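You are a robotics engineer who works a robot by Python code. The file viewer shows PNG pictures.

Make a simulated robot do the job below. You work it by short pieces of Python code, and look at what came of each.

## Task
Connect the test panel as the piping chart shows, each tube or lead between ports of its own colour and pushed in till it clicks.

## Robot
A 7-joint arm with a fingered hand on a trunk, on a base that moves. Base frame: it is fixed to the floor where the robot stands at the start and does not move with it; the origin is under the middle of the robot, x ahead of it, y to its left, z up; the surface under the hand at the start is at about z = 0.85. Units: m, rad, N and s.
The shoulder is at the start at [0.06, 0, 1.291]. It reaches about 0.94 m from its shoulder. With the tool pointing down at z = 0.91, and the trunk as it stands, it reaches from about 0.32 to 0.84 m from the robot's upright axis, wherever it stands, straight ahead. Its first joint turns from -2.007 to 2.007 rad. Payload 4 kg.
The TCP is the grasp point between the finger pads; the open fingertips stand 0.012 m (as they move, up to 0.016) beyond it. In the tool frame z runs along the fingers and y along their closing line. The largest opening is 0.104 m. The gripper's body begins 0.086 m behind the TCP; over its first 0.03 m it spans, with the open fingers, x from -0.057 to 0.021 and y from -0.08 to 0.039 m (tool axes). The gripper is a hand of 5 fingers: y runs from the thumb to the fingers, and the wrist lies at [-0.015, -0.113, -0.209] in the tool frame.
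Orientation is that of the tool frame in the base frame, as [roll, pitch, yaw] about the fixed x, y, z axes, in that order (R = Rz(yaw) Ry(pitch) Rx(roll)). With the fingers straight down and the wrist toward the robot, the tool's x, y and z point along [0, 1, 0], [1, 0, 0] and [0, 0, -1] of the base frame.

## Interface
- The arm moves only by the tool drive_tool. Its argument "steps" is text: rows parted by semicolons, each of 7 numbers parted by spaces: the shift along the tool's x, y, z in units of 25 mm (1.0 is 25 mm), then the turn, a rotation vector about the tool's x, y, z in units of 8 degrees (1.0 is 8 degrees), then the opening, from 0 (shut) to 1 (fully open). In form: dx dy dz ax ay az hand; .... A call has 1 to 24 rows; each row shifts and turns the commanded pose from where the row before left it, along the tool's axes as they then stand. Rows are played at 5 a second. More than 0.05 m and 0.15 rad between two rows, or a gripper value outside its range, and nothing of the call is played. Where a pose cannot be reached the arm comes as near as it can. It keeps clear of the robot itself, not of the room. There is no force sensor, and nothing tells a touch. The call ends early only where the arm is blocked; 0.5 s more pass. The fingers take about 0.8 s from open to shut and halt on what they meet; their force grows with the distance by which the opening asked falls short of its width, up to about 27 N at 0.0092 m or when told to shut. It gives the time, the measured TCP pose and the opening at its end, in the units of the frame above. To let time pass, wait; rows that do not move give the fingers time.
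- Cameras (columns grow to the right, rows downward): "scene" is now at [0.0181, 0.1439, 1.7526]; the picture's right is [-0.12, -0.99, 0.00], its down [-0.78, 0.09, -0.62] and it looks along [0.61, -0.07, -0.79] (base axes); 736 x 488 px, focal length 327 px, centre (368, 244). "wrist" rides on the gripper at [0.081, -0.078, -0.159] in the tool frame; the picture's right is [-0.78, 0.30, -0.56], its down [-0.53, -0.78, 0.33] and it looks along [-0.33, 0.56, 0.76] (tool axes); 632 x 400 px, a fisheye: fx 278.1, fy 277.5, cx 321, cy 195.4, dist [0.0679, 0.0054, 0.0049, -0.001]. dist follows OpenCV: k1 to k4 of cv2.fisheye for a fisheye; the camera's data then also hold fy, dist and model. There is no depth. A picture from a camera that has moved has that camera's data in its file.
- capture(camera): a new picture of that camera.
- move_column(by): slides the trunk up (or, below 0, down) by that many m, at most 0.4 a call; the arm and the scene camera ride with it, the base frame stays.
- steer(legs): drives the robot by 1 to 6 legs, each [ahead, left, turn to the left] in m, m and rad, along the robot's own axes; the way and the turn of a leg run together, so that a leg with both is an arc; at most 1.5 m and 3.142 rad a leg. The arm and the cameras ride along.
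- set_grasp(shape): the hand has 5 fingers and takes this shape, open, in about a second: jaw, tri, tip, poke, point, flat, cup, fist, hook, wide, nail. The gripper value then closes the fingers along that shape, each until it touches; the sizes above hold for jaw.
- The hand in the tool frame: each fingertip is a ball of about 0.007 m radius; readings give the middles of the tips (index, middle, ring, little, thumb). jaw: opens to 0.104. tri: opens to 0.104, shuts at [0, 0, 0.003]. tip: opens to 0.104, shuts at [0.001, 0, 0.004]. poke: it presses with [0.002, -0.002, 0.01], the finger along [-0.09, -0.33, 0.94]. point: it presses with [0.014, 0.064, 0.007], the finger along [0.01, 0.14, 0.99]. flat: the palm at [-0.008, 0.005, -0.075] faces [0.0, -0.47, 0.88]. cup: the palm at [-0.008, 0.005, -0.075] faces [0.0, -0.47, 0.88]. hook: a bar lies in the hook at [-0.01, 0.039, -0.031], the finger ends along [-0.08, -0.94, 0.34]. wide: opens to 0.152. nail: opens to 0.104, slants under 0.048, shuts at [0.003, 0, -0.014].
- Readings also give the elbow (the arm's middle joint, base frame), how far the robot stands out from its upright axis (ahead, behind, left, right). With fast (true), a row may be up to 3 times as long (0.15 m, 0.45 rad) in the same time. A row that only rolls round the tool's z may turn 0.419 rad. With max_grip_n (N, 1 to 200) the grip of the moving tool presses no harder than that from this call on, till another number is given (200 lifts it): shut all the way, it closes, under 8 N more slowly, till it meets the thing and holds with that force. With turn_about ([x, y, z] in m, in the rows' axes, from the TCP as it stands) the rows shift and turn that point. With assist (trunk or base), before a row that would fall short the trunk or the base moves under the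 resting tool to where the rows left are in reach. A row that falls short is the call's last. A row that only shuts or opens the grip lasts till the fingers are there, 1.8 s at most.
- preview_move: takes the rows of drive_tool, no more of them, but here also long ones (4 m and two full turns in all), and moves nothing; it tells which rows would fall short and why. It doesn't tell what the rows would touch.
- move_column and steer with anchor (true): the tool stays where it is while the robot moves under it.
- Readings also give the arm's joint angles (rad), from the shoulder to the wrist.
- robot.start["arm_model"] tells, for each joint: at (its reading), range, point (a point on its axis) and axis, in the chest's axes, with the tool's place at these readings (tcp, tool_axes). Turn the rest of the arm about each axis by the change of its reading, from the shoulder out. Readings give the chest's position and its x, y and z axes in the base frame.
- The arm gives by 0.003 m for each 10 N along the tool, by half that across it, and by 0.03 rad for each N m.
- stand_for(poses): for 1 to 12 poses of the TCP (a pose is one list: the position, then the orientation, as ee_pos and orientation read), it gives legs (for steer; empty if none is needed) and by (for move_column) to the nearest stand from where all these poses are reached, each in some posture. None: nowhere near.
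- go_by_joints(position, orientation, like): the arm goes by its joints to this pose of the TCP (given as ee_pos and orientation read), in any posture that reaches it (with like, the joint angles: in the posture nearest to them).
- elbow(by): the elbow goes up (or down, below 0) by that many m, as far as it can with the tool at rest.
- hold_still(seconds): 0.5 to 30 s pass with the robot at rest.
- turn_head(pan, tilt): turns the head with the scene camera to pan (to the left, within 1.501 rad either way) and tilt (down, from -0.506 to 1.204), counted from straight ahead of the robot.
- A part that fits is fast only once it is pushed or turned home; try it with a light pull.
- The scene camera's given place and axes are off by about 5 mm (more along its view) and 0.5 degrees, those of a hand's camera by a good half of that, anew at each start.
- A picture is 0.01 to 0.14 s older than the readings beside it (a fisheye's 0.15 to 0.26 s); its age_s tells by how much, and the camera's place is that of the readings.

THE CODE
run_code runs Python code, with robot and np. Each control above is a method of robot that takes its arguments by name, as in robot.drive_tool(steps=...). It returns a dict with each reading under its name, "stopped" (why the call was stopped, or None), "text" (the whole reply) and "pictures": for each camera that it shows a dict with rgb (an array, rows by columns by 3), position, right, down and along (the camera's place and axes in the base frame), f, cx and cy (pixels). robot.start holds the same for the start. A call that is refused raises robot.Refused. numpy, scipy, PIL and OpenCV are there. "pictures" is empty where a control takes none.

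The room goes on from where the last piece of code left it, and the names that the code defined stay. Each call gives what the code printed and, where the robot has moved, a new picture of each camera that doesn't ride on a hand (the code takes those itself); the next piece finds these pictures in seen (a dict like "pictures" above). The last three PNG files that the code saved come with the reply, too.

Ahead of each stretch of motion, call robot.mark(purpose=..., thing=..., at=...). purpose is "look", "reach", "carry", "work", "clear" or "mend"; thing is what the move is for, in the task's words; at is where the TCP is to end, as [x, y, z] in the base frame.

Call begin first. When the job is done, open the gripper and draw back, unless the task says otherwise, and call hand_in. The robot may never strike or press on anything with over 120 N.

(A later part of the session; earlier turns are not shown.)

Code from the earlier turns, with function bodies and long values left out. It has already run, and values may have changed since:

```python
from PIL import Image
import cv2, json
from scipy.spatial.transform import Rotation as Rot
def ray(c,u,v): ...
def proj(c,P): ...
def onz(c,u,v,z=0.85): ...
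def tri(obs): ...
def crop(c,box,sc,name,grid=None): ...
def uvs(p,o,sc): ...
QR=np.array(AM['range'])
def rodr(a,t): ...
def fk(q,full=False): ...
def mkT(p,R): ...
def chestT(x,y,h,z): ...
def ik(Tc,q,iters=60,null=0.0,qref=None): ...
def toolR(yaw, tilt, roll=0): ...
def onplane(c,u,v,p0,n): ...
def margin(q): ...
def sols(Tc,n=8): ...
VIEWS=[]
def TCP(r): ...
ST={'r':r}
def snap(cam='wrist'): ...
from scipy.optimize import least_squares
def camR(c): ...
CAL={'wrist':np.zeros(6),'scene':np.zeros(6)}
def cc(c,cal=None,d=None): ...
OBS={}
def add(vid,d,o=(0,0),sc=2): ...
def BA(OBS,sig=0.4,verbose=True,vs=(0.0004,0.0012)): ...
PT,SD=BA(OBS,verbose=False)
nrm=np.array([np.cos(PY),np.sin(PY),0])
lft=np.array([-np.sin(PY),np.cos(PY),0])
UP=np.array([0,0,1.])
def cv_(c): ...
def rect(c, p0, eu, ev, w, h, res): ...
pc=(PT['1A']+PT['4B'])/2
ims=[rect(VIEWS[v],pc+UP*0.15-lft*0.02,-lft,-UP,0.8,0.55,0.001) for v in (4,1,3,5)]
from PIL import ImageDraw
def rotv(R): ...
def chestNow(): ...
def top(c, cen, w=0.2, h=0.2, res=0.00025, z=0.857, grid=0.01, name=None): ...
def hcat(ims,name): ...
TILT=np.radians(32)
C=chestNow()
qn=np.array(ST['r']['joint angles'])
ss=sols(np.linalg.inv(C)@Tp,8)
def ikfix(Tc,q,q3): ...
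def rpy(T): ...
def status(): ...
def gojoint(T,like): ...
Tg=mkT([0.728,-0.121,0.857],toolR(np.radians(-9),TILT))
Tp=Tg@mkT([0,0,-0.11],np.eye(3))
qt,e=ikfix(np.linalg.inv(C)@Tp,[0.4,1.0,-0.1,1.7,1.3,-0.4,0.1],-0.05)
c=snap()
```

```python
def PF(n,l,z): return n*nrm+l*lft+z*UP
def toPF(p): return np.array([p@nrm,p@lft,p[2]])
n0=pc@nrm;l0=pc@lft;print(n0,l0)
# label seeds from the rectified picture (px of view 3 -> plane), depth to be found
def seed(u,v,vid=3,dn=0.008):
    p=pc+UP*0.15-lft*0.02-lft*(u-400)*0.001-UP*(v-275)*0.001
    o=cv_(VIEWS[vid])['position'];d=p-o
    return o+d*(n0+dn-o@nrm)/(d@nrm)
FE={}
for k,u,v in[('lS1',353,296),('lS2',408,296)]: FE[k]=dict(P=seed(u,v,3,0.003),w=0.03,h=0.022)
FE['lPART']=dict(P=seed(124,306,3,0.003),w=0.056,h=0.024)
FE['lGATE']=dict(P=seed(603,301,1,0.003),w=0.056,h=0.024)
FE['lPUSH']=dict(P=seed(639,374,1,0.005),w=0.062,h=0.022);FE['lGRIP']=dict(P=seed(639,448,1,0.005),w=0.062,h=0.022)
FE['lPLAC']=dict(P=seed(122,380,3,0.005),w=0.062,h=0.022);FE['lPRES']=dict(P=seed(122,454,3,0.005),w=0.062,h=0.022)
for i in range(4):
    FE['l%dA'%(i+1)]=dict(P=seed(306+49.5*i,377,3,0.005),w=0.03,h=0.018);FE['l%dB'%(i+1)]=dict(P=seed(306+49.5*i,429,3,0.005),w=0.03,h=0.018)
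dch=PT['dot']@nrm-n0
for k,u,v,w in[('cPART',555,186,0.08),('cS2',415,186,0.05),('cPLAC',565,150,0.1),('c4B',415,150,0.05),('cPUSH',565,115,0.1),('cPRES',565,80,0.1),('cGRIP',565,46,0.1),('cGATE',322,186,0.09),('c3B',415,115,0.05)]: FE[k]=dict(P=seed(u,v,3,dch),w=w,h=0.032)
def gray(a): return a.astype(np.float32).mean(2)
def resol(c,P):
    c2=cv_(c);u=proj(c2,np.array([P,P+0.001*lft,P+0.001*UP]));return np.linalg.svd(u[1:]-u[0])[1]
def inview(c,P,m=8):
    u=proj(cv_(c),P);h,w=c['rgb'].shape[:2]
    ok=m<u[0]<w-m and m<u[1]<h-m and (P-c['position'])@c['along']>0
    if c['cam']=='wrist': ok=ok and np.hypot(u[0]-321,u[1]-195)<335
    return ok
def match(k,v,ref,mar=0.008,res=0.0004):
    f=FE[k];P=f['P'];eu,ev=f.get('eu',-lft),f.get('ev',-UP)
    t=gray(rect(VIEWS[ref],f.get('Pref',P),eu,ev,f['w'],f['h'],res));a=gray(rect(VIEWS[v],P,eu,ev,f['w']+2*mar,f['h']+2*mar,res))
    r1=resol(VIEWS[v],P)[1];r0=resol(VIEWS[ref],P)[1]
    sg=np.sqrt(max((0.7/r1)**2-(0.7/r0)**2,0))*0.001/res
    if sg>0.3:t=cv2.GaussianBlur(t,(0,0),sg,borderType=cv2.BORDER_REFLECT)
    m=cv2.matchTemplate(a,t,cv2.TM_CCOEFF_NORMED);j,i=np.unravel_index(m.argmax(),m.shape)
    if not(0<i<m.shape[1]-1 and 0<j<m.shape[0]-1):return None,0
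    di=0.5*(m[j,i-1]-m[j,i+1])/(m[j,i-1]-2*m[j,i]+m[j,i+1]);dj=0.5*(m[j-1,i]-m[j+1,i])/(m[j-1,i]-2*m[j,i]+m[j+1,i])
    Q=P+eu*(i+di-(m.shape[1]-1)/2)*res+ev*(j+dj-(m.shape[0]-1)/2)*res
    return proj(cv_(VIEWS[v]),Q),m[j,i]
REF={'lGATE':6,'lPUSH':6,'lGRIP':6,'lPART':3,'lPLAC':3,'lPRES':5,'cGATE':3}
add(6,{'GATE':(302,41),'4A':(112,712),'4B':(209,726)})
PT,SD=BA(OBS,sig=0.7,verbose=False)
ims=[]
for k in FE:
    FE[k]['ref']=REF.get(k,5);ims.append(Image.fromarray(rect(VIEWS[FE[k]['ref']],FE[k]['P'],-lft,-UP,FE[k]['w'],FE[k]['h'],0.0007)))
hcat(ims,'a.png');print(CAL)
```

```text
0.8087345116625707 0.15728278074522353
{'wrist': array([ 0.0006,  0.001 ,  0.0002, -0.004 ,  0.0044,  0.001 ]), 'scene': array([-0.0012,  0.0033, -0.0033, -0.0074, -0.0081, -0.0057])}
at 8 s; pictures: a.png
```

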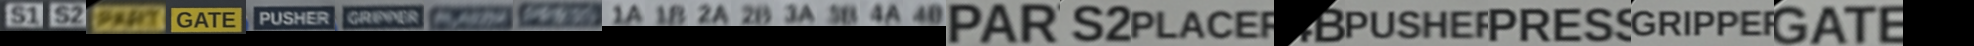

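```python
OB={}
def matchall(vids,thr=0.8,keys=None,mar=0.008):
    for k,f in FE.items():
        if keys and k not in keys: continue
        o=OB.setdefault(k,{})
        if f['ref'] not in o: o[f['ref']]=proj(cv_(VIEWS[f['ref']]),f['P'])
        oo,d=ray(cv_(VIEWS[f['ref']]),*o[f['ref']]);nn=f.get('n',nrm);f['Pref']=oo+d*((f['P']-oo)@nn)/(d@nn)
        for v in vids:
            if v==f['ref']:continue
            o.pop(v,None)
            if not all(inview(VIEWS[v],f['P']+s*f['w']/2*lft,3) for s in(-1,1)):continue
            if resol(VIEWS[v],f['P'])[1]<0.13: continue
            uv,sc=match(k,v,f['ref'],mar)
            if uv is not None and sc>thr:o[v]=uv
def blob(c,P,col,rad=0.025):
    c2=cv_(c);u=proj(c2,P);R=int(rad*c['f']/np.linalg.norm(P-c2['position']))+2
    x0,y0=int(u[0])-R,int(u[1])-R
    if x0<0 or y0<0 or x0+2*R>=c['rgb'].shape[1] or y0+2*R>=c['rgb'].shape[0]:return None
    a=cv2.resize(c['rgb'][y0:y0+2*R+1,x0:x0+2*R+1].astype(np.float32),None,fx=4,fy=4,interpolation=cv2.INTER_CUBIC)
    s={'y':(a[...,0]+a[...,1])/2-a[...,2],'b':a[...,2]-a[...,0],'k':np.median(a.mean(2))-a.mean(2)}[col]
    m=(s>0.5*s.max()).astype(np.uint8);kk=int(0.0085*c['f']/np.linalg.norm(P-c2['position'])*4)|1
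    m=cv2.morphologyEx(m,cv2.MORPH_OPEN,cv2.getStructuringElement(cv2.MORPH_ELLIPSE,(kk,kk)))
    n,lab,st,ce=cv2.connectedComponentsWithStats(m)
    if n<2:return None
    ce=(ce[1:]+.5)/4-.5+[x0,y0];i=np.argmin(np.linalg.norm(ce-u,axis=1))
    return ce[i] if np.linalg.norm(ce[i]-u)<R*0.4 else None
for k,p,col,vs in[('py2a',(0.728,-0.172),'y',range(7)),('pb2a',(0.744,-0.026),'b',range(7)),('pk2a',(0.731,-0.083),'k',range(7)),('pk2b',(0.729,-0.123),'k',range(7)),('py2b',(0.733,-0.213),'y',range(7)),('py1a',(0.598,0.058),'y',range(6)),('py1b',(0.562,0.070),'y',range(6)),('pb1a',(0.49,0.04),'b',range(6)),('pb1b',(0.455,0.025),'b',range(6)),('pLb1b',(0.757,0.272),'b',range(6)),('pk3b',(0.675,-0.33),'k',(0,1,6))]:
    OB[k]={}
    for v in vs:
        u=blob(VIEWS[v],np.r_[p,0.858],col)
        if u is not None:OB[k][v]=u
for it in range(2):
    matchall(range(7))
    PT2,SD2=BA(OB,sig=0.3,verbose=it==1)
    for k in FE:
        if k in PT2:FE[k]['P']=PT2[k]
for k in PT2: print(k,PT2[k],toPF(PT2[k]),np.round(SD2[k]*1000,1),{v:np.round(proj(cv_(VIEWS[v]),PT2[k])-u,1).tolist() for v,u in OB[k].items()})
```

```text
{'wrist': array([ 0.0009,  0.0007,  0.0003, -0.0031,  0.0055, -0.0016]), 'scene': array([-0.0041,  0.0046, -0.0028, -0.0058, -0.0053, -0.0087])} [0.0012 0.0011 0.0018 0.0021 0.0022 0.0025 0.0023 0.0029 0.0022 0.0028 0.0023 0.0026]
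0 0.14 [-0.0001 -0.0001 -0.      0.0004 -0.0002  0.    ]
1 0.26 [-0.0001 -0.0001  0.      0.0001 -0.0004  0.0005]
2 0.18 [ 0.      0.      0.     -0.0002  0.0002 -0.    ]
3 0.15 [ 0.0006  0.0006 -0.0003 -0.0014  0.0013  0.0016]
4 0.16 [ 0.      0.0001 -0.     -0.0003 -0.0001 -0.0003]
5 0.11 [-0.0004 -0.0005  0.0002  0.001  -0.0005 -0.0019]
6 0.2 [-0.      0.     -0.      0.0001  0.0001 -0.0003]
py2a [ 0.7241 -0.1719  0.8616] [ 0.7367 -0.1055  0.8616] [0.9 1.  2.4] {0: [0.3, 0.1], 1: [0.1, 0.3], 2: [-0.2, -0.3], 3: [0.1, -0.3], 4: [-0.1, -0.2], 5: [0.3, 0.0], 6: [0.2, 0.2]}
pb2a [ 0.7399 -0.0283  0.8598] [0.7395 0.0389 0.8598] [1.1 0.8 2.3] {0: [-0.1, -0.1], 1: [0.1, 0.2], 2: [-0.0, -0.1], 3: [0.0, -0.1], 4: [-0.2, -0.2], 5: [-0.1, -0.2], 6: [0.2, -0.0]}
pk2a [ 0.7278 -0.083   0.8588] [ 0.7324 -0.0167  0.8588] [1.4 1.  2.7] {0: [-0.0, 0.0], 1: [-0.0, -0.0], 2: [0.0, 0.2], 3: [-0.0, 0.0], 4: [-0.0, 0.0], 5: [0.1, -0.1]}
pk2b [ 0.7192 -0.1189  0.8681] [ 0.7271 -0.0532  0.8681] [1.  0.9 2.5] {0: [-0.3, 0.0], 1: [-1.4, -0.9], 2: [0.4, 0.3], 3: [-0.6, 0.4], 4: [0.6, 0.1], 5: [-0.1, 0.2], 6: [-0.5, -0.3]}
py2b [ 0.7305 -0.2133  0.8607] [ 0.7468 -0.1462  0.8607] [1.  1.1 2.4] {0: [0.1, -0.1], 1: [0.3, 0.1], 2: [-0.1, -0.2], 3: [0.2, -0.1], 4: [-0.2, -0.2], 5: [0.1, 0.0], 6: [0.2, 0.3]}
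py1a [0.5881 0.0542 0.8627] [0.5808 0.1073 0.8627] [1.1 0.8 2.5] {0: [0.0, -0.1], 1: [0.0, 0.1], 2: [-0.0, -0.0], 3: [-0.1, 0.1], 4: [-0.1, -0.1], 5: [0.0, 0.0]}
py1b [0.554  0.0689 0.8611] [0.5455 0.1188 0.8611] [1.1 0.9 2.5] {0: [-0.0, -0.0], 1: [-0.1, -0.0], 2: [-0.3, -0.1], 3: [0.1, 0.3], 4: [-0.1, -0.1], 5: [0.1, 0.1]}
pb1a [0.4896 0.0298 0.8609] [0.4849 0.074  0.8609] [1.  0.9 2.5] {0: [-0.2, 0.2], 1: [-0.2, -0.1], 2: [0.1, 0.0], 3: [0.2, 0.1], 5: [0.1, -0.1]}
pb1b [0.4541 0.016  0.8619] [0.4507 0.0571 0.8619] [0.9 0.9 2.5] {0: [0.0, -0.0], 1: [0.2, -0.2], 2: [-0.0, 0.1], 3: [0.1, 0.1], 5: [-0.2, -0.0]}
pLb1b [0.7509 0.2736 0.8601] [0.723  0.3405 0.8601] [1.8 1.2 2.7] {0: [0.1, -0.0], 1: [0.2, 0.0], 2: [0.6, -0.1], 3: [-0.0, -0.1], 4: [-0.3, 0.3], 5: [-0.2, -0.1]}
pk3b [ 0.6682 -0.3267  0.8598] [ 0.6951 -0.2648  0.8598] [0.9 1.2 2.3] {0: [-0.2, 0.2], 1: [-0.1, 0.1], 6: [-0.1, -0.1]}
lS1 [0.8245 0.1113 1.0757] [0.8111 0.1856 1.0757] [3.2 1.1 3.1] {5: [-0.1, 0.1], 0: [0.1, -0.2], 3: [-0.0, -0.1]}
lS2 [0.8207 0.0562 1.075 ] [0.8123 0.1303 1.075 ] [1.7 1.  2.3] {5: [-0.1, 0.1], 0: [0.0, -0.5], 1: [-0.0, -0.0], 2: [-0.0, -0.1], 3: [-0.0, 0.0]}
lGATE [ 0.8039 -0.1402  1.07  ] [ 0.8133 -0.0667  1.07  ] [1.3 1.1 1.9] {6: [-0.0, -0.0], 1: [-0.1, 0.2]}
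lPUSH [ 0.8003 -0.1746  0.9959] [ 0.8129 -0.1014  0.9959] [1.2 1.2 2.1] {6: [-0.0, -0.0], 1: [-0.0, 0.1]}
lGRIP [ 0.8003 -0.1748  0.9213] [ 0.8128 -0.1016  0.9213] [1.2 1.2 2.4] {6: [-0.1, 0.0], 1: [-0.0, -0.1], 3: [0.1, 0.2]}
lPLAC [0.8456 0.3413 0.9925] [0.8112 0.4165 0.9925] [2.4 1.5 2.9] {3: [0.1, -0.2], 4: [0.1, 0.3]}
lPRES [0.8412 0.3391 0.9197] [0.807  0.4139 0.9197] [5.4 4.  6.4] {5: [0.1, 0.0], 3: [-0.2, -0.0]}
l1A [0.8291 0.158  0.9938] [0.8113 0.2324 0.9938] [2.2 1.2 2.8] {5: [0.2, -0.1], 0: [0.0, 0.2], 1: [-0.0, 0.0], 3: [-0.1, -0.1]}
l1B [0.8287 0.1575 0.9416] [0.811  0.2319 0.9416] [2.3 1.2 3. ] {5: [0.2, 0.1], 0: [0.0, 0.2], 1: [-0.0, -0.0], 3: [-0.1, -0.2]}
l2A [0.8248 0.1084 0.9936] [0.8115 0.1827 0.9936] [2.2 1.1 2.7] {5: [0.1, 0.0], 0: [0.1, 0.1], 1: [-0.0, 0.0], 3: [-0.1, -0.2]}
l2B [0.8254 0.1084 0.9407] [0.8122 0.1828 0.9407] [1.9 1.  2.7] {5: [0.1, -0.0], 1: [-0.0, 0.1], 2: [0.1, 0.2], 3: [-0.0, -0.1]}
l3A [0.8211 0.059  0.9932] [0.8124 0.1331 0.9932] [1.7 1.  2.4] {5: [-0.0, -0.0], 0: [0.1, 0.1], 1: [0.0, -0.1], 3: [0.0, -0.1], 4: [0.0, 0.2]}
l3B [0.821  0.0587 0.9411] [0.8123 0.1328 0.9411] [1.7 1.  2.5] {5: [0.1, -0.0], 1: [0.0, -0.0], 2: [-0.0, 0.2], 3: [0.0, -0.2], 4: [0.1, 0.2]}
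l4A [0.8173 0.0093 0.9926] [0.8131 0.0833 0.9926] [1.7 1.  2.4] {5: [-0.1, 0.0], 1: [0.1, -0.1], 3: [0.1, 0.0], 4: [0.0, 0.1]}
l4B [0.8171 0.0092 0.9407] [0.8129 0.0832 0.9407] [2.  1.  2.9] {5: [-0.0, -0.1], 0: [0.1, 0.1], 1: [-0.1, 0.0], 3: [0.1, -0.0]}
cPART [ 0.8554 -0.1103  1.1545] [ 0.8619 -0.0323  1.1545] [1.6 1.2 2.1] {5: [-0.1, 0.1], 0: [-0.0, -0.2], 1: [-0.1, -0.1], 2: [-0.0, -0.1], 3: [0.1, 0.1], 4: [-0.0, -0.0]}
cS2 [0.8677 0.0491 1.1547] [0.8597 0.1276 1.1547] [2.3 1.2 2.3] {5: [-0.1, 0.0], 0: [-0.1, -0.2], 3: [0.0, 0.0], 4: [0.1, -0.0]}
cPLAC [ 0.8528 -0.1206  1.1965] [ 0.8602 -0.0428  1.1965] [2.9 1.7 2.4] {5: [-0.1, -0.1], 3: [0.1, 0.1], 4: [0.0, -0.0]}
cPUSH [ 0.8528 -0.1205  1.2363] [ 0.8602 -0.0427  1.2363] [2.7 1.7 2.2] {5: [-0.1, -0.1], 3: [0.1, 0.2], 4: [0.0, -0.0]}
cPRES [ 0.8525 -0.1203  1.2761] [ 0.8599 -0.0425  1.2761] [2.  1.5 2. ] {5: [-0.1, -0.1], 0: [-0.2, -0.1], 2: [0.0, 0.0], 3: [0.1, 0.2], 4: [0.1, -0.0]}
cGRIP [ 0.8525 -0.12    1.3148] [ 0.8598 -0.0422  1.3148] [2.4 1.6 2. ] {5: [-0.2, -0.2], 3: [0.1, 0.2], 4: [0.0, -0.0]}
cGATE [0.878  0.1531 1.1543] [0.8605 0.232  1.1543] [2.2 1.2 2.4] {3: [0.0, -0.0], 0: [-0.0, 0.0], 2: [-0.0, 0.0], 4: [0.0, 0.0]}
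at 8 s; pictures: none, as the robot has not moved
```

```python
OB.pop('pk2b')
PT2,SD2=BA(OB,sig=0.3,verbose=False)
def interp(Ta,Tb,s):
    return mkT(Ta[:3,3]*(1-s)+Tb[:3,3]*s,Ta[:3,:3]@Rot.from_rotvec(s*rotv(Ta[:3,:3].T@Tb[:3,:3])).as_matrix())
def plan(wps,v=0.035,w=0.13,smooth=1.0,nmin=1,start=None):
    Ts=[ST['cmd'] if start is None else start]+list(wps)
    L=[max(np.linalg.norm(b[:3,3]-a[:3,3])/v,np.linalg.norm(rotv(a[:3,:3].T@b[:3,:3]))/w,1e-6) for a,b in zip(Ts,Ts[1:])]
    S=np.r_[0,np.cumsum(L)];tot=S[-1]
    n=max(nmin,int(np.ceil(tot+(1.2 if tot>1.5 else 0))))
    vel=np.minimum(1,np.minimum(np.arange(n)+1,n-np.arange(n))/2.2) if tot>1.5 else np.ones(n)
    ss=np.cumsum(vel)/vel.sum()*tot
    def at(s):
        i=min(np.searchsorted(S,s,side='right')-1,len(L)-1);return interp(Ts[i],Ts[i+1],np.clip((s-S[i])/L[i],0,1))
    out=[]
    for s_ in ss:
        h=min(smooth,s_,tot-s_);T=at(s_)
        if h>1e-6 and len(L)>1:
            nb=[at(s_+h*a) for a in np.linspace(-1,1,9)]
            T=mkT(np.mean([x[:3,3] for x in nb],0),Rot.from_matrix([x[:3,:3] for x in nb]).mean().as_matrix())
        out.append(T)
    return out
def rows(path,gs,start=None):
    T=ST['cmd'] if start is None else start;o=[]
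    for Tn,g in zip(path,gs):
        D=np.linalg.inv(T)@Tn;o.append(' '.join('%.4f'%x for x in np.r_[D[:3,3]/0.025,np.degrees(rotv(D[:3,:3]))/8,g]));T=Tn
    return o
def run(path,gs=None,**kw):
    if gs is None: gs=[ST['g']]*len(path)
    for i in range(0,len(path),24):
        r=robot.drive_tool(steps='; '.join(rows(path[i:i+24],gs[i:i+24])),**kw)
        ST['r']=r;ST['cmd']=path[i:i+24][-1].copy();ST['g']=gs[i:i+24][-1]
        if r['stopped']:
            print('STOPPED',r['text']);break
    status();return r
def move(wps,g=None,gspan=(0,1),v=0.035,w=0.13,smooth=1.0,nmin=1,**kw):
    p=plan(wps,v,w,smooth,nmin);n=len(p)
    gs=None if g is None else list(np.interp((np.arange(n)+1)/n,gspan,[ST['g'],g]))
    return run(p,gs,**kw)
def preview(wps,**kw):
    p=plan(wps,**kw)
    if len(p)>24: p=[p[i] for i in np.unique(np.linspace(0,len(p)-1,24).round().astype(int))]
    return robot.preview_move(steps='; '.join(rows(p,[ST['g']]*len(p))))['text']
# plug model: origin at the middle of the body, +s toward the tip
PM={'t':dict(rb=0.006,hb=0.0125,rt=0.003,lt=0.013,rc=0.0038,lc=0.011),'y':dict(rb=0.0075,hb=0.013,rt=0.005,lt=0.008,rc=0.004,lc=0.010)}
def dirv(yaw,pit): return np.array([np.cos(yaw)*np.cos(pit),np.sin(yaw)*np.cos(pit),np.sin(pit)])
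def circ(p,d,r,n=24):
    a=np.cross(d,UP);a/=np.linalg.norm(a);b=np.cross(d,a);t=np.linspace(0,2*np.pi,n,endpoint=False)
    return p+r*(np.cos(t)[:,None]*a+np.sin(t)[:,None]*b)
def hull(c2,p,d,s0,s1,r0,r1):
    u=proj(c2,np.r_[circ(p+s0*d,d,r0),circ(p+s1*d,d,r1)]);return u[cv2.convexHull(u.astype(np.float32),returnPoints=False)[:,0]]
def parts(c2,p,d,m):
    return [hull(c2,p,d,m['hb'],m['hb']+m['lt'],m['rt'],m['rt']),hull(c2,p,d,-m['hb'],m['hb'],m['rb'],m['rb']),hull(c2,p,d,-m['hb']-m['lc'],-m['hb'],0.0025,m['rc'])]
def sdf(poly,X):
    e=np.roll(poly,-1,0)-poly;L=np.linalg.norm(e,axis=1);k=L>1e-6;e=e[k]/L[k,None];n=np.c_[e[:,1],-e[:,0]];pl=poly[k]
    n*=np.sign(((pl-poly.mean(0))*n).sum(1))[:,None]
    return (X@n.T-(pl*n).sum(1)).max(1)
def overlay(c,polys,cen,R=40,sc=10,pts=()):
    x0,y0=int(cen[0])-R,int(cen[1])-R
    im=Image.fromarray(c['rgb']).crop((x0,y0,x0+2*R,y0+2*R)).resize((2*R*sc,2*R*sc),Image.BICUBIC);d=ImageDraw.Draw(im)
    for P in polys:
        q=(np.r_[P,P[:1]]-[x0,y0]+.5)*sc;d.line([tuple(a) for a in q],fill=(255,0,0))
    for P in pts:
        q=(np.array(P)-[x0,y0]+.5)*sc;d.line([q[0]-6,q[1],q[0]+6,q[1]],fill=(0,255,0));d.line([q[0],q[1]-6,q[0],q[1]+6],fill=(0,255,0))
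    return im
from scipy.special import erf
def plugres(c,c2,p,d,m,X,bl=0.8):
    I=c['rgb'][X[:,1].astype(int),X[:,0].astype(int)].astype(float)
    cov=[0.5*(1-erf(sdf(h,X)/bl/1.414)) for h in parts(c2,p,d,m)]
    front=(c2['position']-p-m['hb']*d)@d>0
    if front: t=cov[0];b=cov[1]*(1-t)
    else: b=cov[1];t=cov[0]*(1-b)
    k=cov[2]*(1-b);bg=np.clip(1-t-b-k,0,1)
    u=proj(c2,np.array([p,p+0.01*d]));e=(u[1]-u[0]);e/=np.linalg.norm(e);a=(X-u[0])@np.array([-e[1],e[0]])/10;s_=(X-u[0])@e/20
    sh=np.exp(-np.maximum(sdf(parts(c2,p,d,m)[1],X),0)/4)
    A=np.c_[t,t*a,b,b*a,k,bg,bg*a,bg*s_,bg*sh*(a>0),bg*sh*(a<0)]
    x=np.linalg.lstsq(A,I,rcond=1e-6)[0];return (I-A@x).ravel()
def fitplug(cs,p,yaw,kind='t',pit=0.,free='xyw',dims=(),show='a.png',pad=4):
    m=dict(PM[kind]);x0=np.r_[p,yaw,pit,[m[k] for k in dims]];idx=[i for i,ch in enumerate('xyzwp') if ch in free]+list(range(5,5+len(dims)))
    scale=np.array([1e-3]*3+[0.05]*2+[1e-3]*len(dims))
    for pd,bl in((pad+5,2.5),(pad+1,1.2),(pad,0.8)):
        Xs=[]
        for c in cs:
            hs=parts(cv_(c),x0[:3],dirv(*x0[3:5]),m);al=np.vstack(hs);lo=np.maximum(al.min(0)-pd,0).astype(int);hi=np.minimum(al.max(0)+pd+1,c['rgb'].shape[1::-1]).astype(int)
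            X=np.stack(np.meshgrid(np.arange(lo[0],hi[0]),np.arange(lo[1],hi[1])),-1).reshape(-1,2).astype(float)
            X=X[np.minimum(sdf(hs[0],X),sdf(hs[1],X))<pd];Xs.append(X)
        def f(y):
            x=x0.copy();x[idx]+=y*scale[idx];mm=dict(m,**dict(zip(dims,x[5:])))
            return np.concatenate([plugres(c,cv_(c),x[:3],dirv(*x[3:5]),mm,X,bl) for c,X in zip(cs,Xs)])
        so=least_squares(f,np.zeros(len(idx)),loss='soft_l1',f_scale=10,diff_step=None,jac=lambda y:np.array([(f(y+0.02*e)-f(y-0.02*e))/0.04 for e in np.eye(len(y))]).T,max_nfev=15)
        x0[idx]+=so.x*scale[idx];m.update(zip(dims,x0[5:]))
    if show: hcat([overlay(c,parts(cv_(c),x0[:3],dirv(*x0[3:5]),m),proj(cv_(c),x0[:3]),40,min(10,1600//80//len(cs))) for c in cs],show)
    print('plug',x0[:3],'yaw %.1f pitch %.1f'%tuple(np.degrees(x0[3:5])),{k:round(m[k],4) for k in dims},'rms %.1f'%np.sqrt(np.mean(so.fun**2)))
    return x0[:3],x0[3],x0[4]
V=VIEWS
fitplug([V[6],V[5],V[1]],[0.726,-0.123,0.86],np.radians(-9),free='xyzwp',dims=('rb','hb','rt','lt'))
fitplug([V[6],V[5],V[1]],[0.74,-0.028,0.86],np.radians(45),free='xyzwp',dims=('rb','hb','rt','lt'),show='b.png')
fitplug([V[6],V[5],V[1]],[0.724,-0.172,0.8615],np.radians(10),kind='y',free='xyzwp',dims=('rb','hb','rt','lt'),show='c.png')
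```

```text
plug [ 0.7258 -0.1236  0.8589] yaw -9.9 pitch -1.8 {'rb': np.float64(0.0059), 'hb': np.float64(0.0117), 'rt': np.float64(0.0031), 'lt': np.float64(0.0127)} rms 6.1
plug [ 0.7425 -0.0275  0.8559] yaw 49.4 pitch 1.0 {'rb': np.float64(0.0052), 'hb': np.float64(0.0116), 'rt': np.float64(0.0034), 'lt': np.float64(0.0124)} rms 7.2
plug [ 0.725  -0.1731  0.8601] yaw 12.3 pitch -4.5 {'rb': np.float64(0.0057), 'hb': np.float64(0.0119), 'rt': np.float64(0.0053), 'lt': np.float64(0.0091)} rms 7.6
at 8 s; pictures: a.png, b.png, c.png
```

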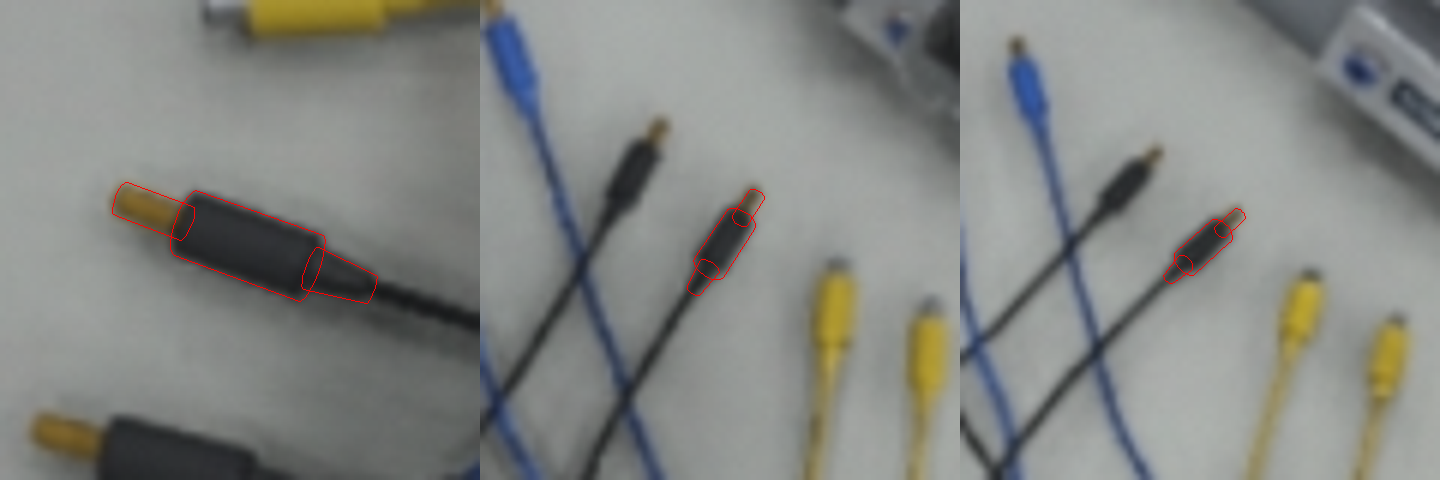

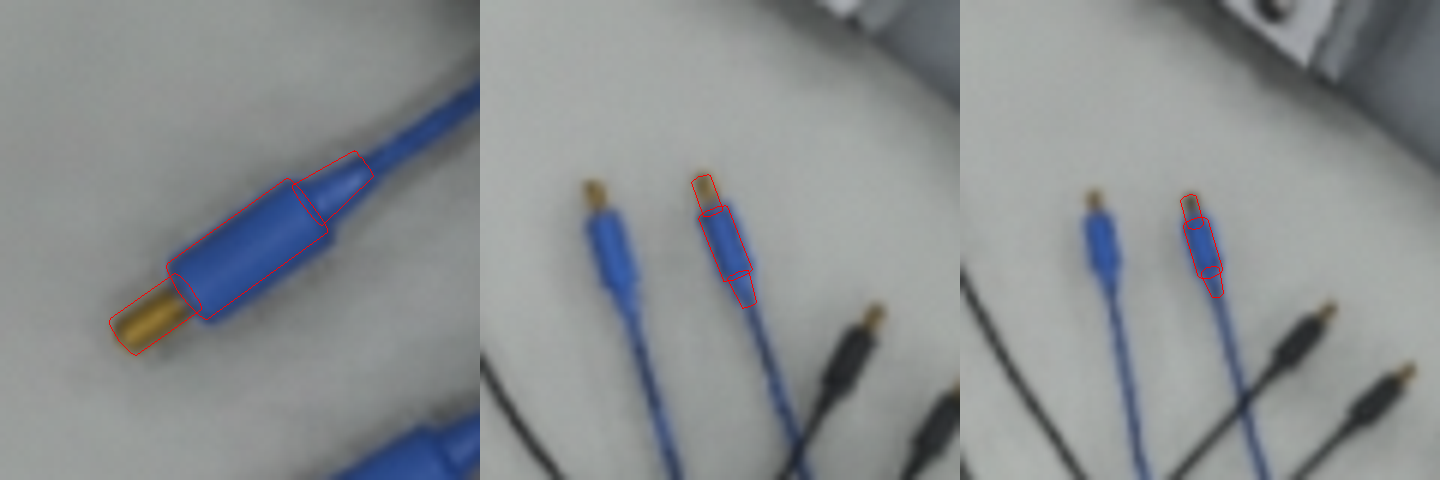

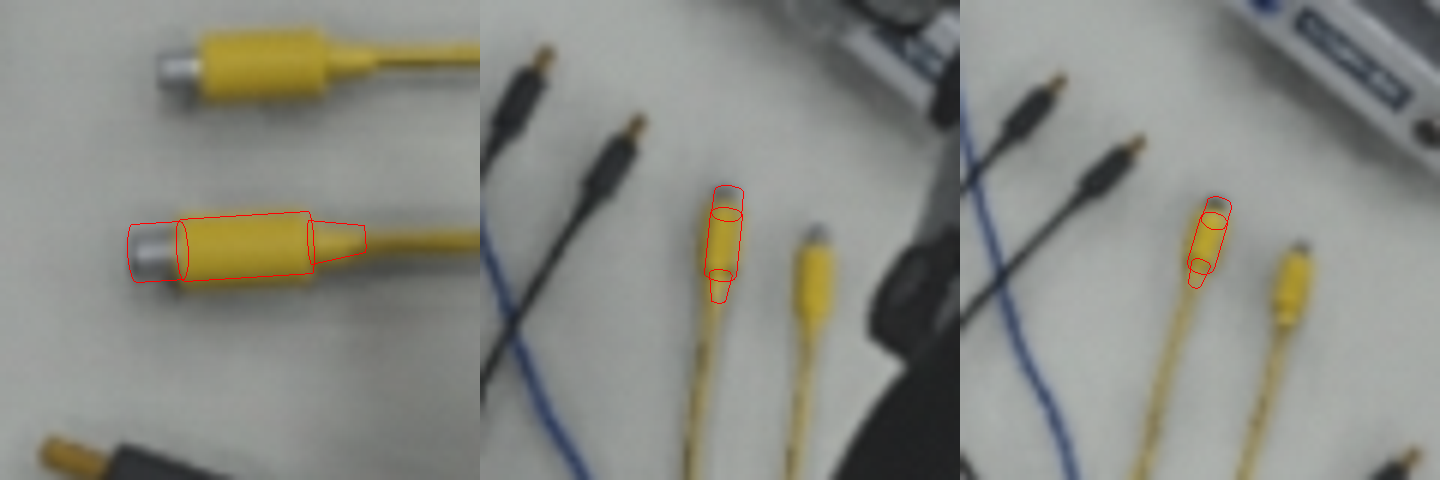

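```python
PM['t']=dict(rb=0.006,hb=0.012,rt=0.003,lt=0.0125,rc=0.0038,lc=0.011);PM['y']=dict(rb=0.007,hb=0.0125,rt=0.005,lt=0.008,rc=0.004,lc=0.010)
def contours(c,cen,R,col):
    x0,y0=int(cen[0])-R,int(cen[1])-R;U=4
    a=np.array(Image.fromarray(c['rgb']).crop((x0,y0,x0+2*R,y0+2*R))).astype(np.float32)
    a=cv2.GaussianBlur(cv2.resize(a,None,fx=U,fy=U,interpolation=cv2.INTER_CUBIC),(0,0),1.2)
    Rr,G,B=a[...,0],a[...,1],a[...,2]
    def cont(m):
        cs,_=cv2.findContours(m.astype(np.uint8),cv2.RETR_LIST,cv2.CHAIN_APPROX_NONE)
        cs=[x[:,0] for x in cs if len(x)>25]
        if not cs:return np.zeros((0,2))
        return ((np.vstack(cs)+.5)/U-.5+[x0,y0])[::2]
    gold=(Rr-B>30)&(Rr>G)
    if col=='k': return cont(gold),cont((a.max(2)<88)&~gold)
    if col=='b': return cont(gold),cont(B-Rr>48)
    if col=='y': return np.zeros((0,2)),cont((Rr+G)/2-B>58)
def fitgen(cs,posef,x0,sig0,col,show='a.png',dims=(),gates=(7,4,2,1.2),usebody=True,R=45,quiet=False):
    m0=dict(PM['y' if col=='y' else 't']);n=len(x0);x0=np.r_[x0,[m0[k] for k in dims]];sig0=np.r_[sig0,[0.002]*len(dims)]
    x=x0.copy();c2s=[cv_(c) for c in cs]
    pts=[contours(c,proj(c2,posef(x[:n],c)[0]),R,col) for c,c2 in zip(cs,c2s)]
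    def dist(x,pts):
        m=dict(m0,**dict(zip(dims,x[n:])));o=[]
        for c,c2,(pt,pb) in zip(cs,c2s,pts):
            p,d=posef(x[:n],c);h=parts(c2,p,d,m);front=(c2['position']-p-m['hb']*d)@d>0
            o.append(((sdf(h[0],pt) if front else np.maximum(sdf(h[0],pt),-sdf(h[1],pt))) if len(pt) else np.zeros(0),np.minimum(sdf(h[1],pb),sdf(h[2],pb)) if len(pb) else np.zeros(0)))
        return o
    for g in gates:
        ds=dist(x,pts);sel=[]
        for c,c2,(pt,pb),(dt,db) in zip(cs,c2s,pts,ds):
            p,d=posef(x[:n],c);u=proj(c2,np.array([p-(m0['hb']+0.006)*d,p]));kb=(np.abs(db)<g)&((pb-u[0])@(u[1]-u[0])>0)
            if usebody is False: kb[:]=False
            elif usebody is not True:
                u=proj(c2,np.array([p+usebody*d,p+0.03*d]));kb&=(pb-u[0])@(u[1]-u[0])>0
            sel.append((pt[np.abs(dt)<g*1.3],pb[kb]))
        def f(y):
            r=np.concatenate([np.r_[a,b] for a,b in dist(x0+y*sig0,sel)])+0.12;s=g/3
            return np.r_[np.sign(r)*s*np.sqrt(np.log1p((r/s)**2))/0.8,y]
        so=least_squares(f,(x-x0)/sig0,jac=lambda y:np.array([(f(y+1e-3*e)-f(y-1e-3*e))/2e-3 for e in np.eye(len(y))]).T,max_nfev=25);x=x0+so.x*sig0
    m=dict(m0,**dict(zip(dims,x[n:])))
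    sd=np.sqrt(np.diag(np.linalg.inv(so.jac.T@so.jac)))*sig0
    if show:
        ims=[]
        for c,c2,(pt,pb) in zip(cs,c2s,sel):
            p,d=posef(x[:n],c);cen=proj(c2,p);sc=min(9,1600//80//len(cs));im=overlay(c,parts(c2,p,d,m),cen,40,sc);dr=ImageDraw.Draw(im)
            for P in np.r_[pt,pb][::2]:
                q=(P-[int(cen[0])-40,int(cen[1])-40]+.5)*sc;dr.point(tuple(q),fill=(0,255,0))
            ims.append(im)
        hcat(ims,show)
    if dims: print({k:round(float(m[k]),4) for k in dims})
    return x[:n],sd[:n],[(len(a),len(b)) for a,b in sel]
def fitplug(cs,p,yaw,col,sz=1e-5,spit=1e-4,pit=0,**kw):
    x,sd,n=fitgen(cs,lambda x,c:(x[:3],dirv(x[3],x[4])),np.r_[p,yaw,pit],[0.01,0.01,sz,0.3,spit],col,**kw)
    print('plug',x[:3],'yaw %.1f pitch %.1f'%tuple(np.degrees(x[3:5])),'sd mm',np.round(sd[:3]*1000,2),'deg',np.round(np.degrees(sd[3:]),1),n)
    return x[:3],x[3],x[4]
fitplug([V[6],V[5],V[1]],[0.726,-0.123,0.86],np.radians(-9),'k',0.01,0.2,dims=('rb','hb','rt','lt'))
fitplug([V[6],V[5],V[1]],[0.74,-0.028,0.86],np.radians(45),'b',0.01,0.2,dims=('rb','hb','rt','lt'),show='b.png')
fitplug([V[6],V[5],V[1]],[0.724,-0.172,0.8615],np.radians(10),'y',0.01,0.2,dims=('rb','hb'),show='c.png')
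```

```text
{'rb': 0.0062, 'hb': 0.0137, 'rt': 0.0028, 'lt': 0.013}
plug [ 0.7237 -0.1225  0.8598] yaw -11.5 pitch -3.1 sd mm [0.42 0.34 0.96] deg [1.2 4.2] [(52, 128), (0, 55), (0, 44)]
{'rb': 0.0057, 'hb': 0.0114, 'rt': 0.0028, 'lt': 0.013}
plug [ 0.7402 -0.0275  0.8605] yaw 47.9 pitch -0.9 sd mm [0.25 0.15 0.66] deg [0.7 3. ] [(52, 132), (18, 61), (0, 48)]
{'rb': 0.0061, 'hb': 0.011}
plug [ 0.7251 -0.1719  0.8614] yaw 11.5 pitch -3.3 sd mm [0.34 0.39 0.77] deg [2.2 3.9] [(0, 126), (0, 60), (0, 47)]
at 8 s; pictures: a.png, b.png, c.png
```

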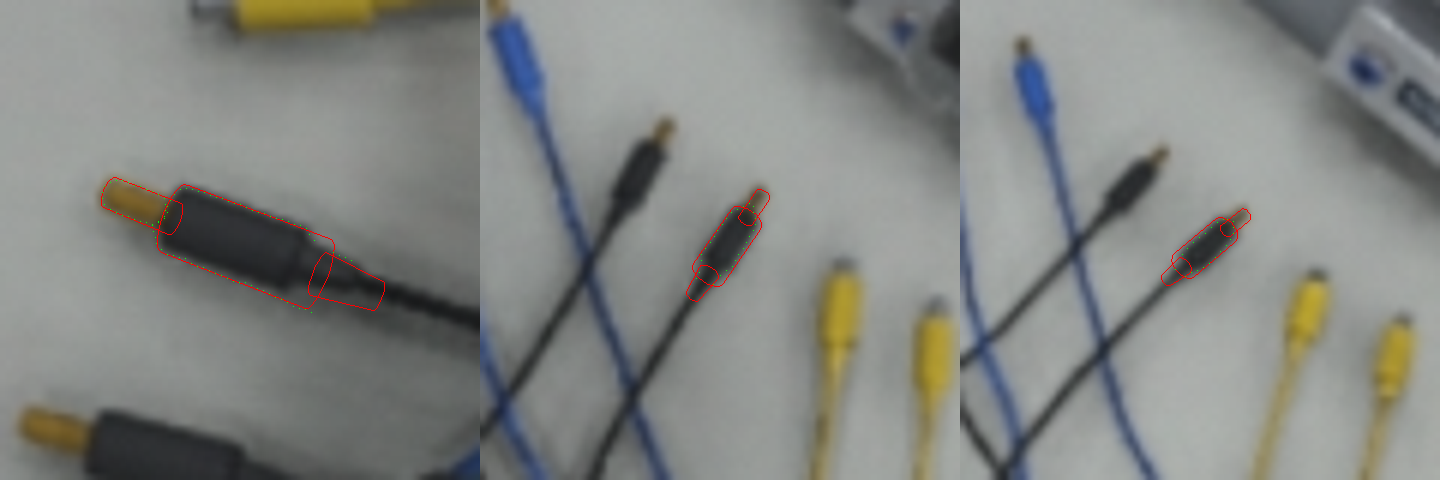

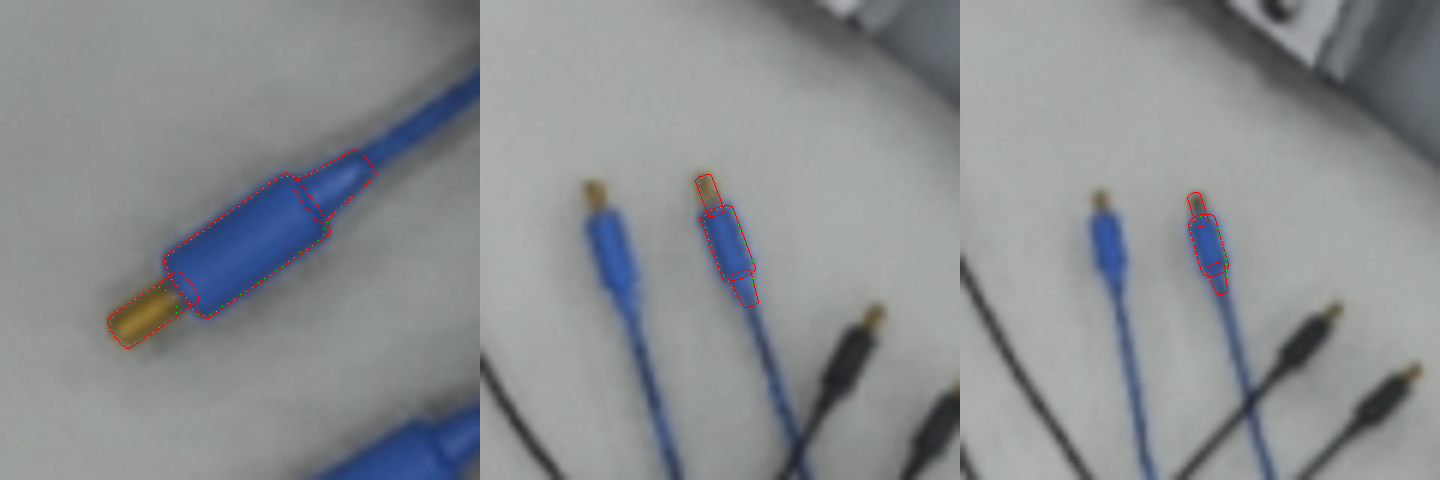

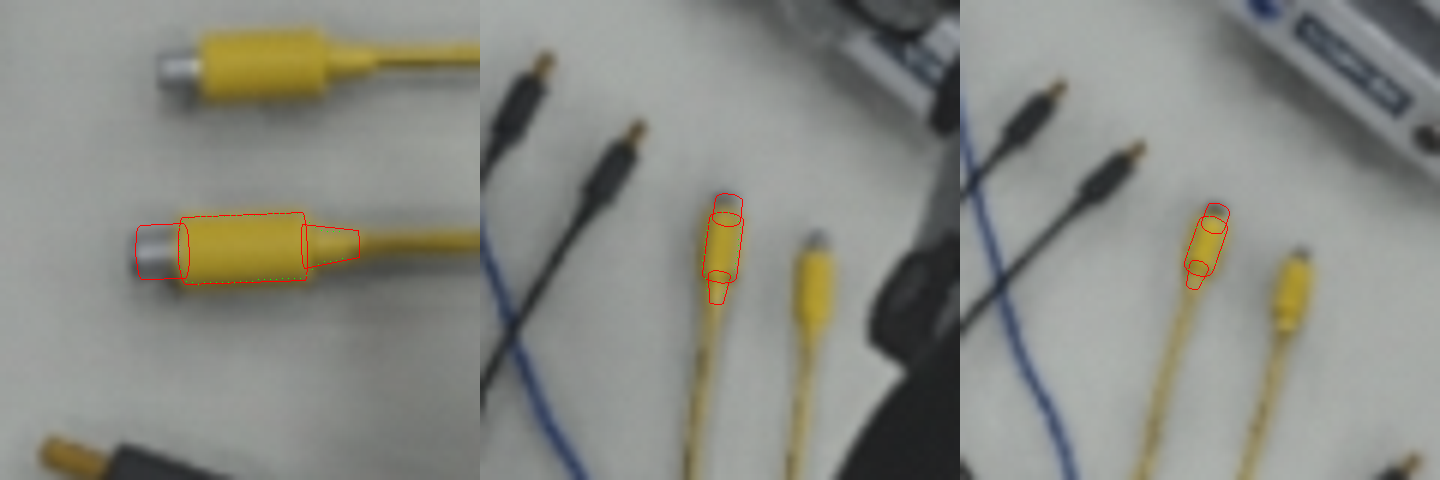

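```python
import inspect
THR={'k':72,'b':40,'y':42,'g':28}
def contours(c,cen,R,col):
    x0,y0=int(cen[0])-R,int(cen[1])-R;U=4
    a=np.array(Image.fromarray(c['rgb']).crop((x0,y0,x0+2*R,y0+2*R))).astype(np.float32)
    a=cv2.GaussianBlur(cv2.resize(a,None,fx=U,fy=U,interpolation=cv2.INTER_CUBIC),(0,0),1.2)
    Rr,G,B=a[...,0],a[...,1],a[...,2]
    def cont(m):
        cs,_=cv2.findContours(m.astype(np.uint8),cv2.RETR_LIST,cv2.CHAIN_APPROX_NONE)
        cs=[x[:,0] for x in cs if len(x)>25]
        if not cs:return np.zeros((0,2))
        return ((np.vstack(cs)+.5)/U-.5+[x0,y0])[::2]
    gold=(Rr-B>THR['g'])&(Rr>G)
    if col=='k': return cont(gold),cont((a.max(2)<THR['k'])&~gold)
    if col=='b': return cont(gold),cont(B-Rr>THR['b'])
    if col=='y': return np.zeros((0,2)),cont((Rr+G)/2-B>THR['y'])
ZP=0.860
p,yw,_=fitplug([V[6]],[0.726,-0.123,ZP],np.radians(-9),'k',show=None)
Tg=mkT(p+[0,0,0.005],toolR(yw,TILT))
Ta=Tg.copy();Ta[:3,3]+=[0,0,0.028]
move([Ta],g=0.28,gspan=(0,0.8),v=0.025)
print(ST['r']['fingertips'])
c=snap();crop(c,(0,0,632,400),2,'b.png')
fitplug([V[6],c],p,yw,'k',0.01,0.2,dims=('rb','hb','rt','lt'))
T=TCP(ST['r']);ft=np.array(ST['r']['fingertips'])@T[:3,:3].T+T[:3,3]
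overlay(c,[],proj(cv_(c),T[:3,3]),70,7,proj(cv_(c),ft)).save('c.png')
```

```text
plug [ 0.7251 -0.1229  0.86  ] yaw -10.0 pitch 0.0 sd mm [0.17 0.1  0.01] deg [0.4 0. ] [(53, 128)]
t 9.4 tcp [ 0.7254 -0.1226  0.8922] err mm [ 0.3  0.3 -0.8] deg [0.09 0.07 0.04] open 0.0306 q [ 0.37  1.05 -0.05  1.56  1.32 -0.5   0.1 ] stopped None
[[0.0009, 0.0156, 0.0015], [-0.0095, -0.0046, -0.048], [-0.025, -0.0069, -0.0556], [-0.0356, -0.0082, -0.0625], [-0.0001, -0.0189, 0.0018]]
{'rb': 0.0061, 'hb': 0.0121, 'rt': 0.0031, 'lt': 0.0149}
plug [ 0.7274 -0.1258  0.8518] yaw -12.7 pitch -11.0 sd mm [0.24 0.44 1.2 ] deg [1.2 3.1] [(53, 124), (76, 93)]
at 9 s; pictures: scene, b.png, a.png, c.png
```

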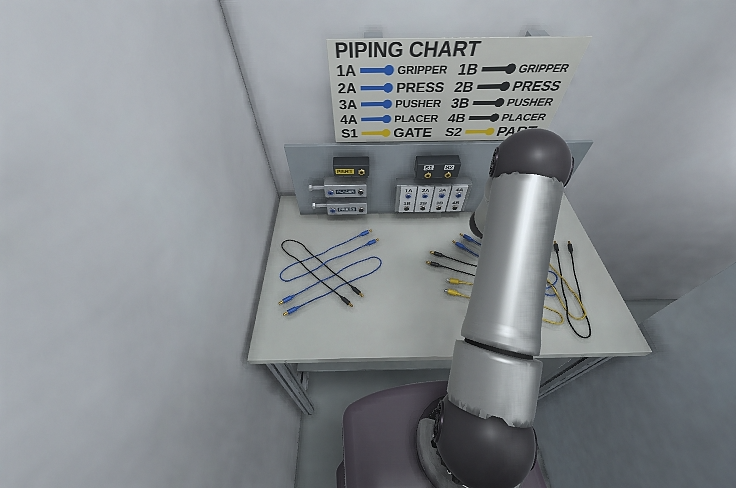

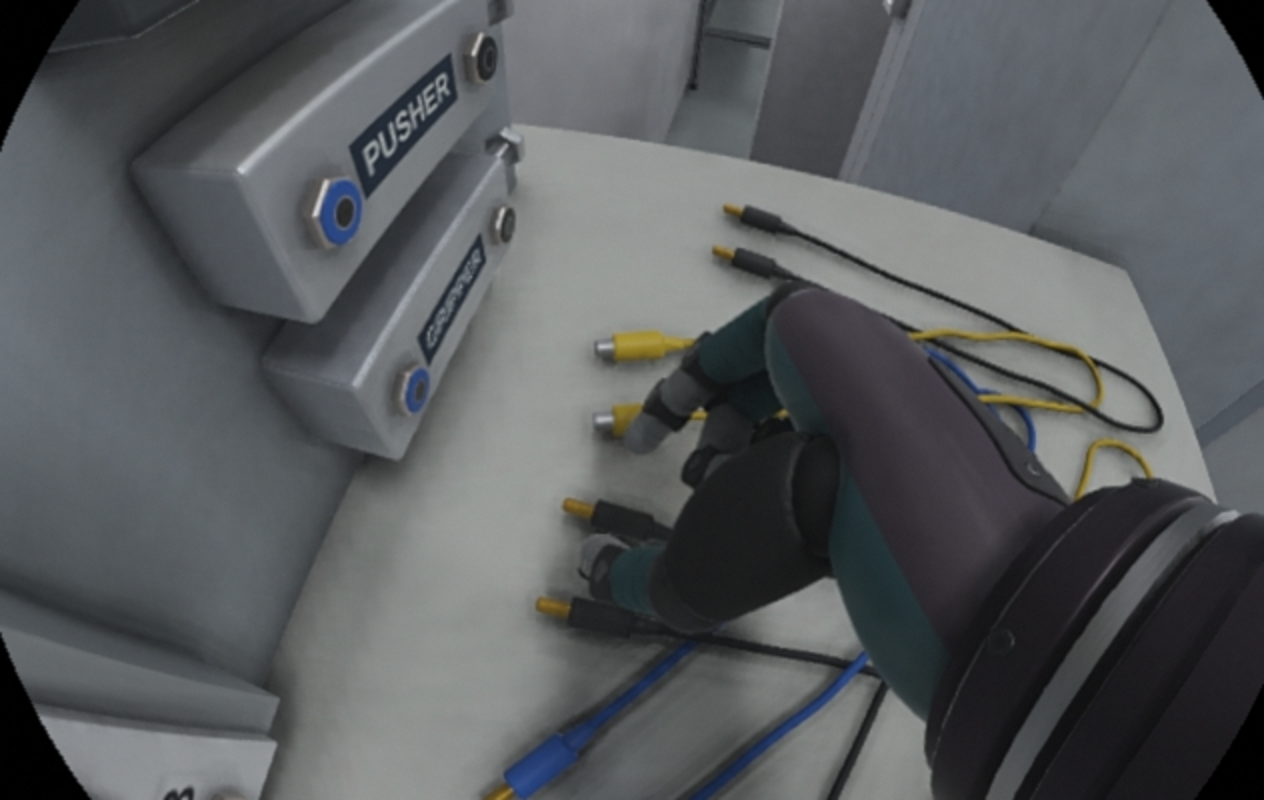

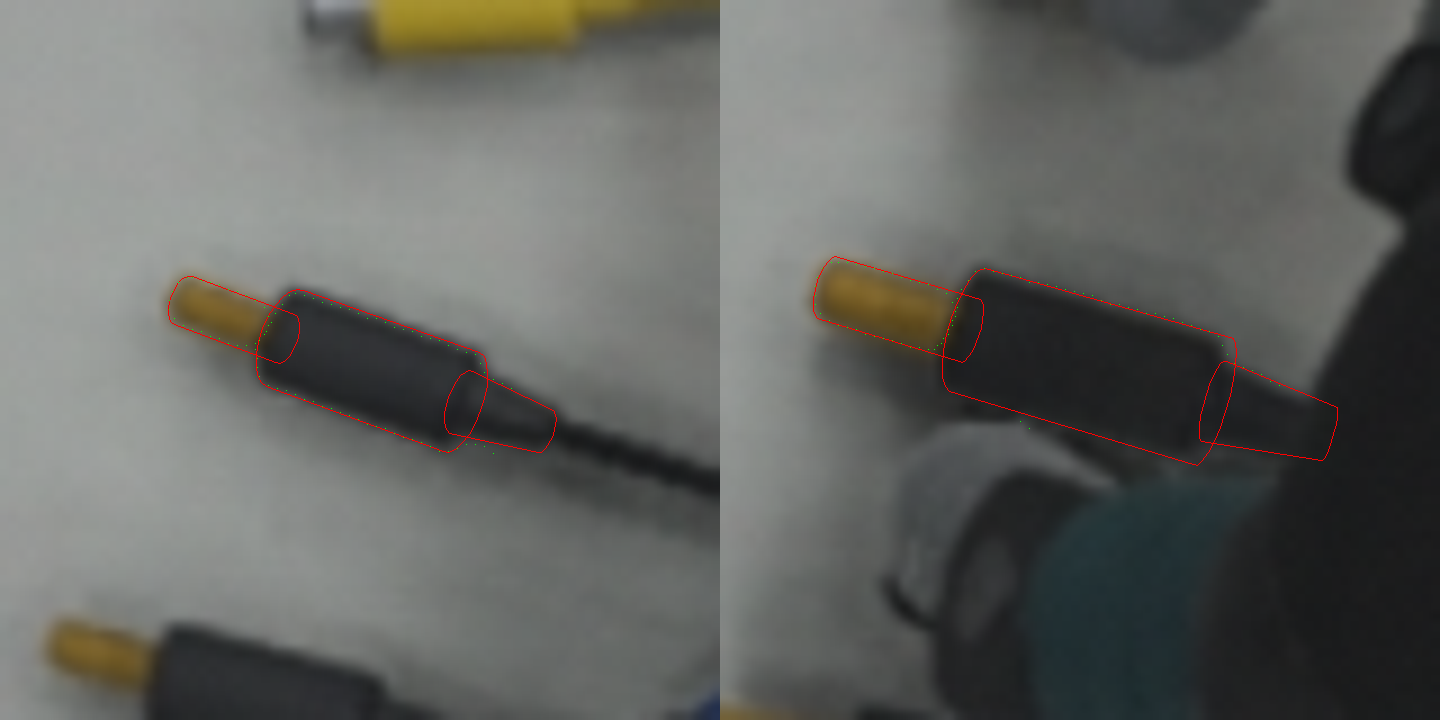

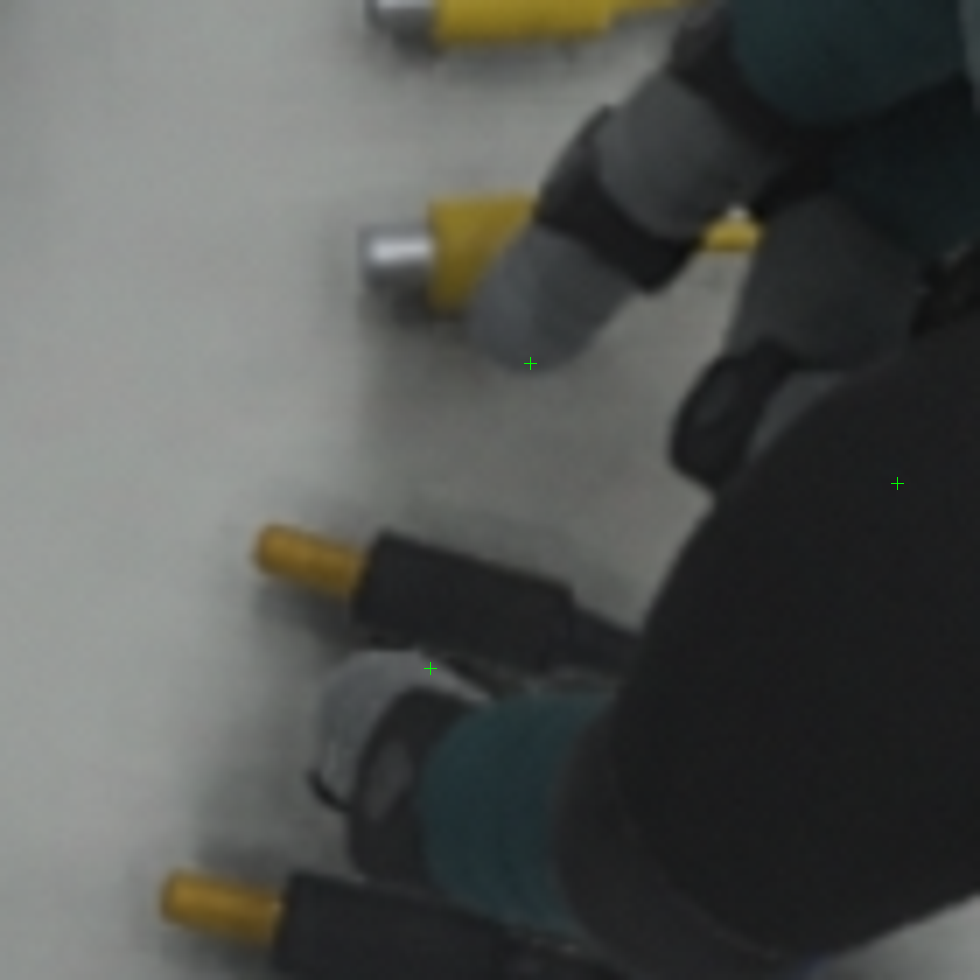

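```python
c1=V[-1]
c=snap();print(c1['age_s'],c['age_s'],c['position']-c1['position'],np.abs(c['rgb'].astype(int)-c1['rgb']).mean())
rr=robot.capture(camera='wrist');print(rr['text'],rr['taken'])
fitplug([V[6],c],p,yw,'k',0.01,0.2,dims=('rb','hb','rt','lt'))
overlay(c,[],proj(cv_(c),T[:3,3]),70,7,proj(cv_(c),ft)).save('c.png')
```

```text
0.244 0.244 [0. 0. 0.] 4.789189082278481
taken 
{'rb': 0.006, 'hb': 0.0122, 'rt': 0.0031, 'lt': 0.0149}
plug [ 0.7274 -0.126   0.8512] yaw -12.6 pitch -10.6 sd mm [0.23 0.42 1.15] deg [1.1 3.1] [(53, 124), (76, 96)]
at 9 s; pictures: a.png, c.png
```

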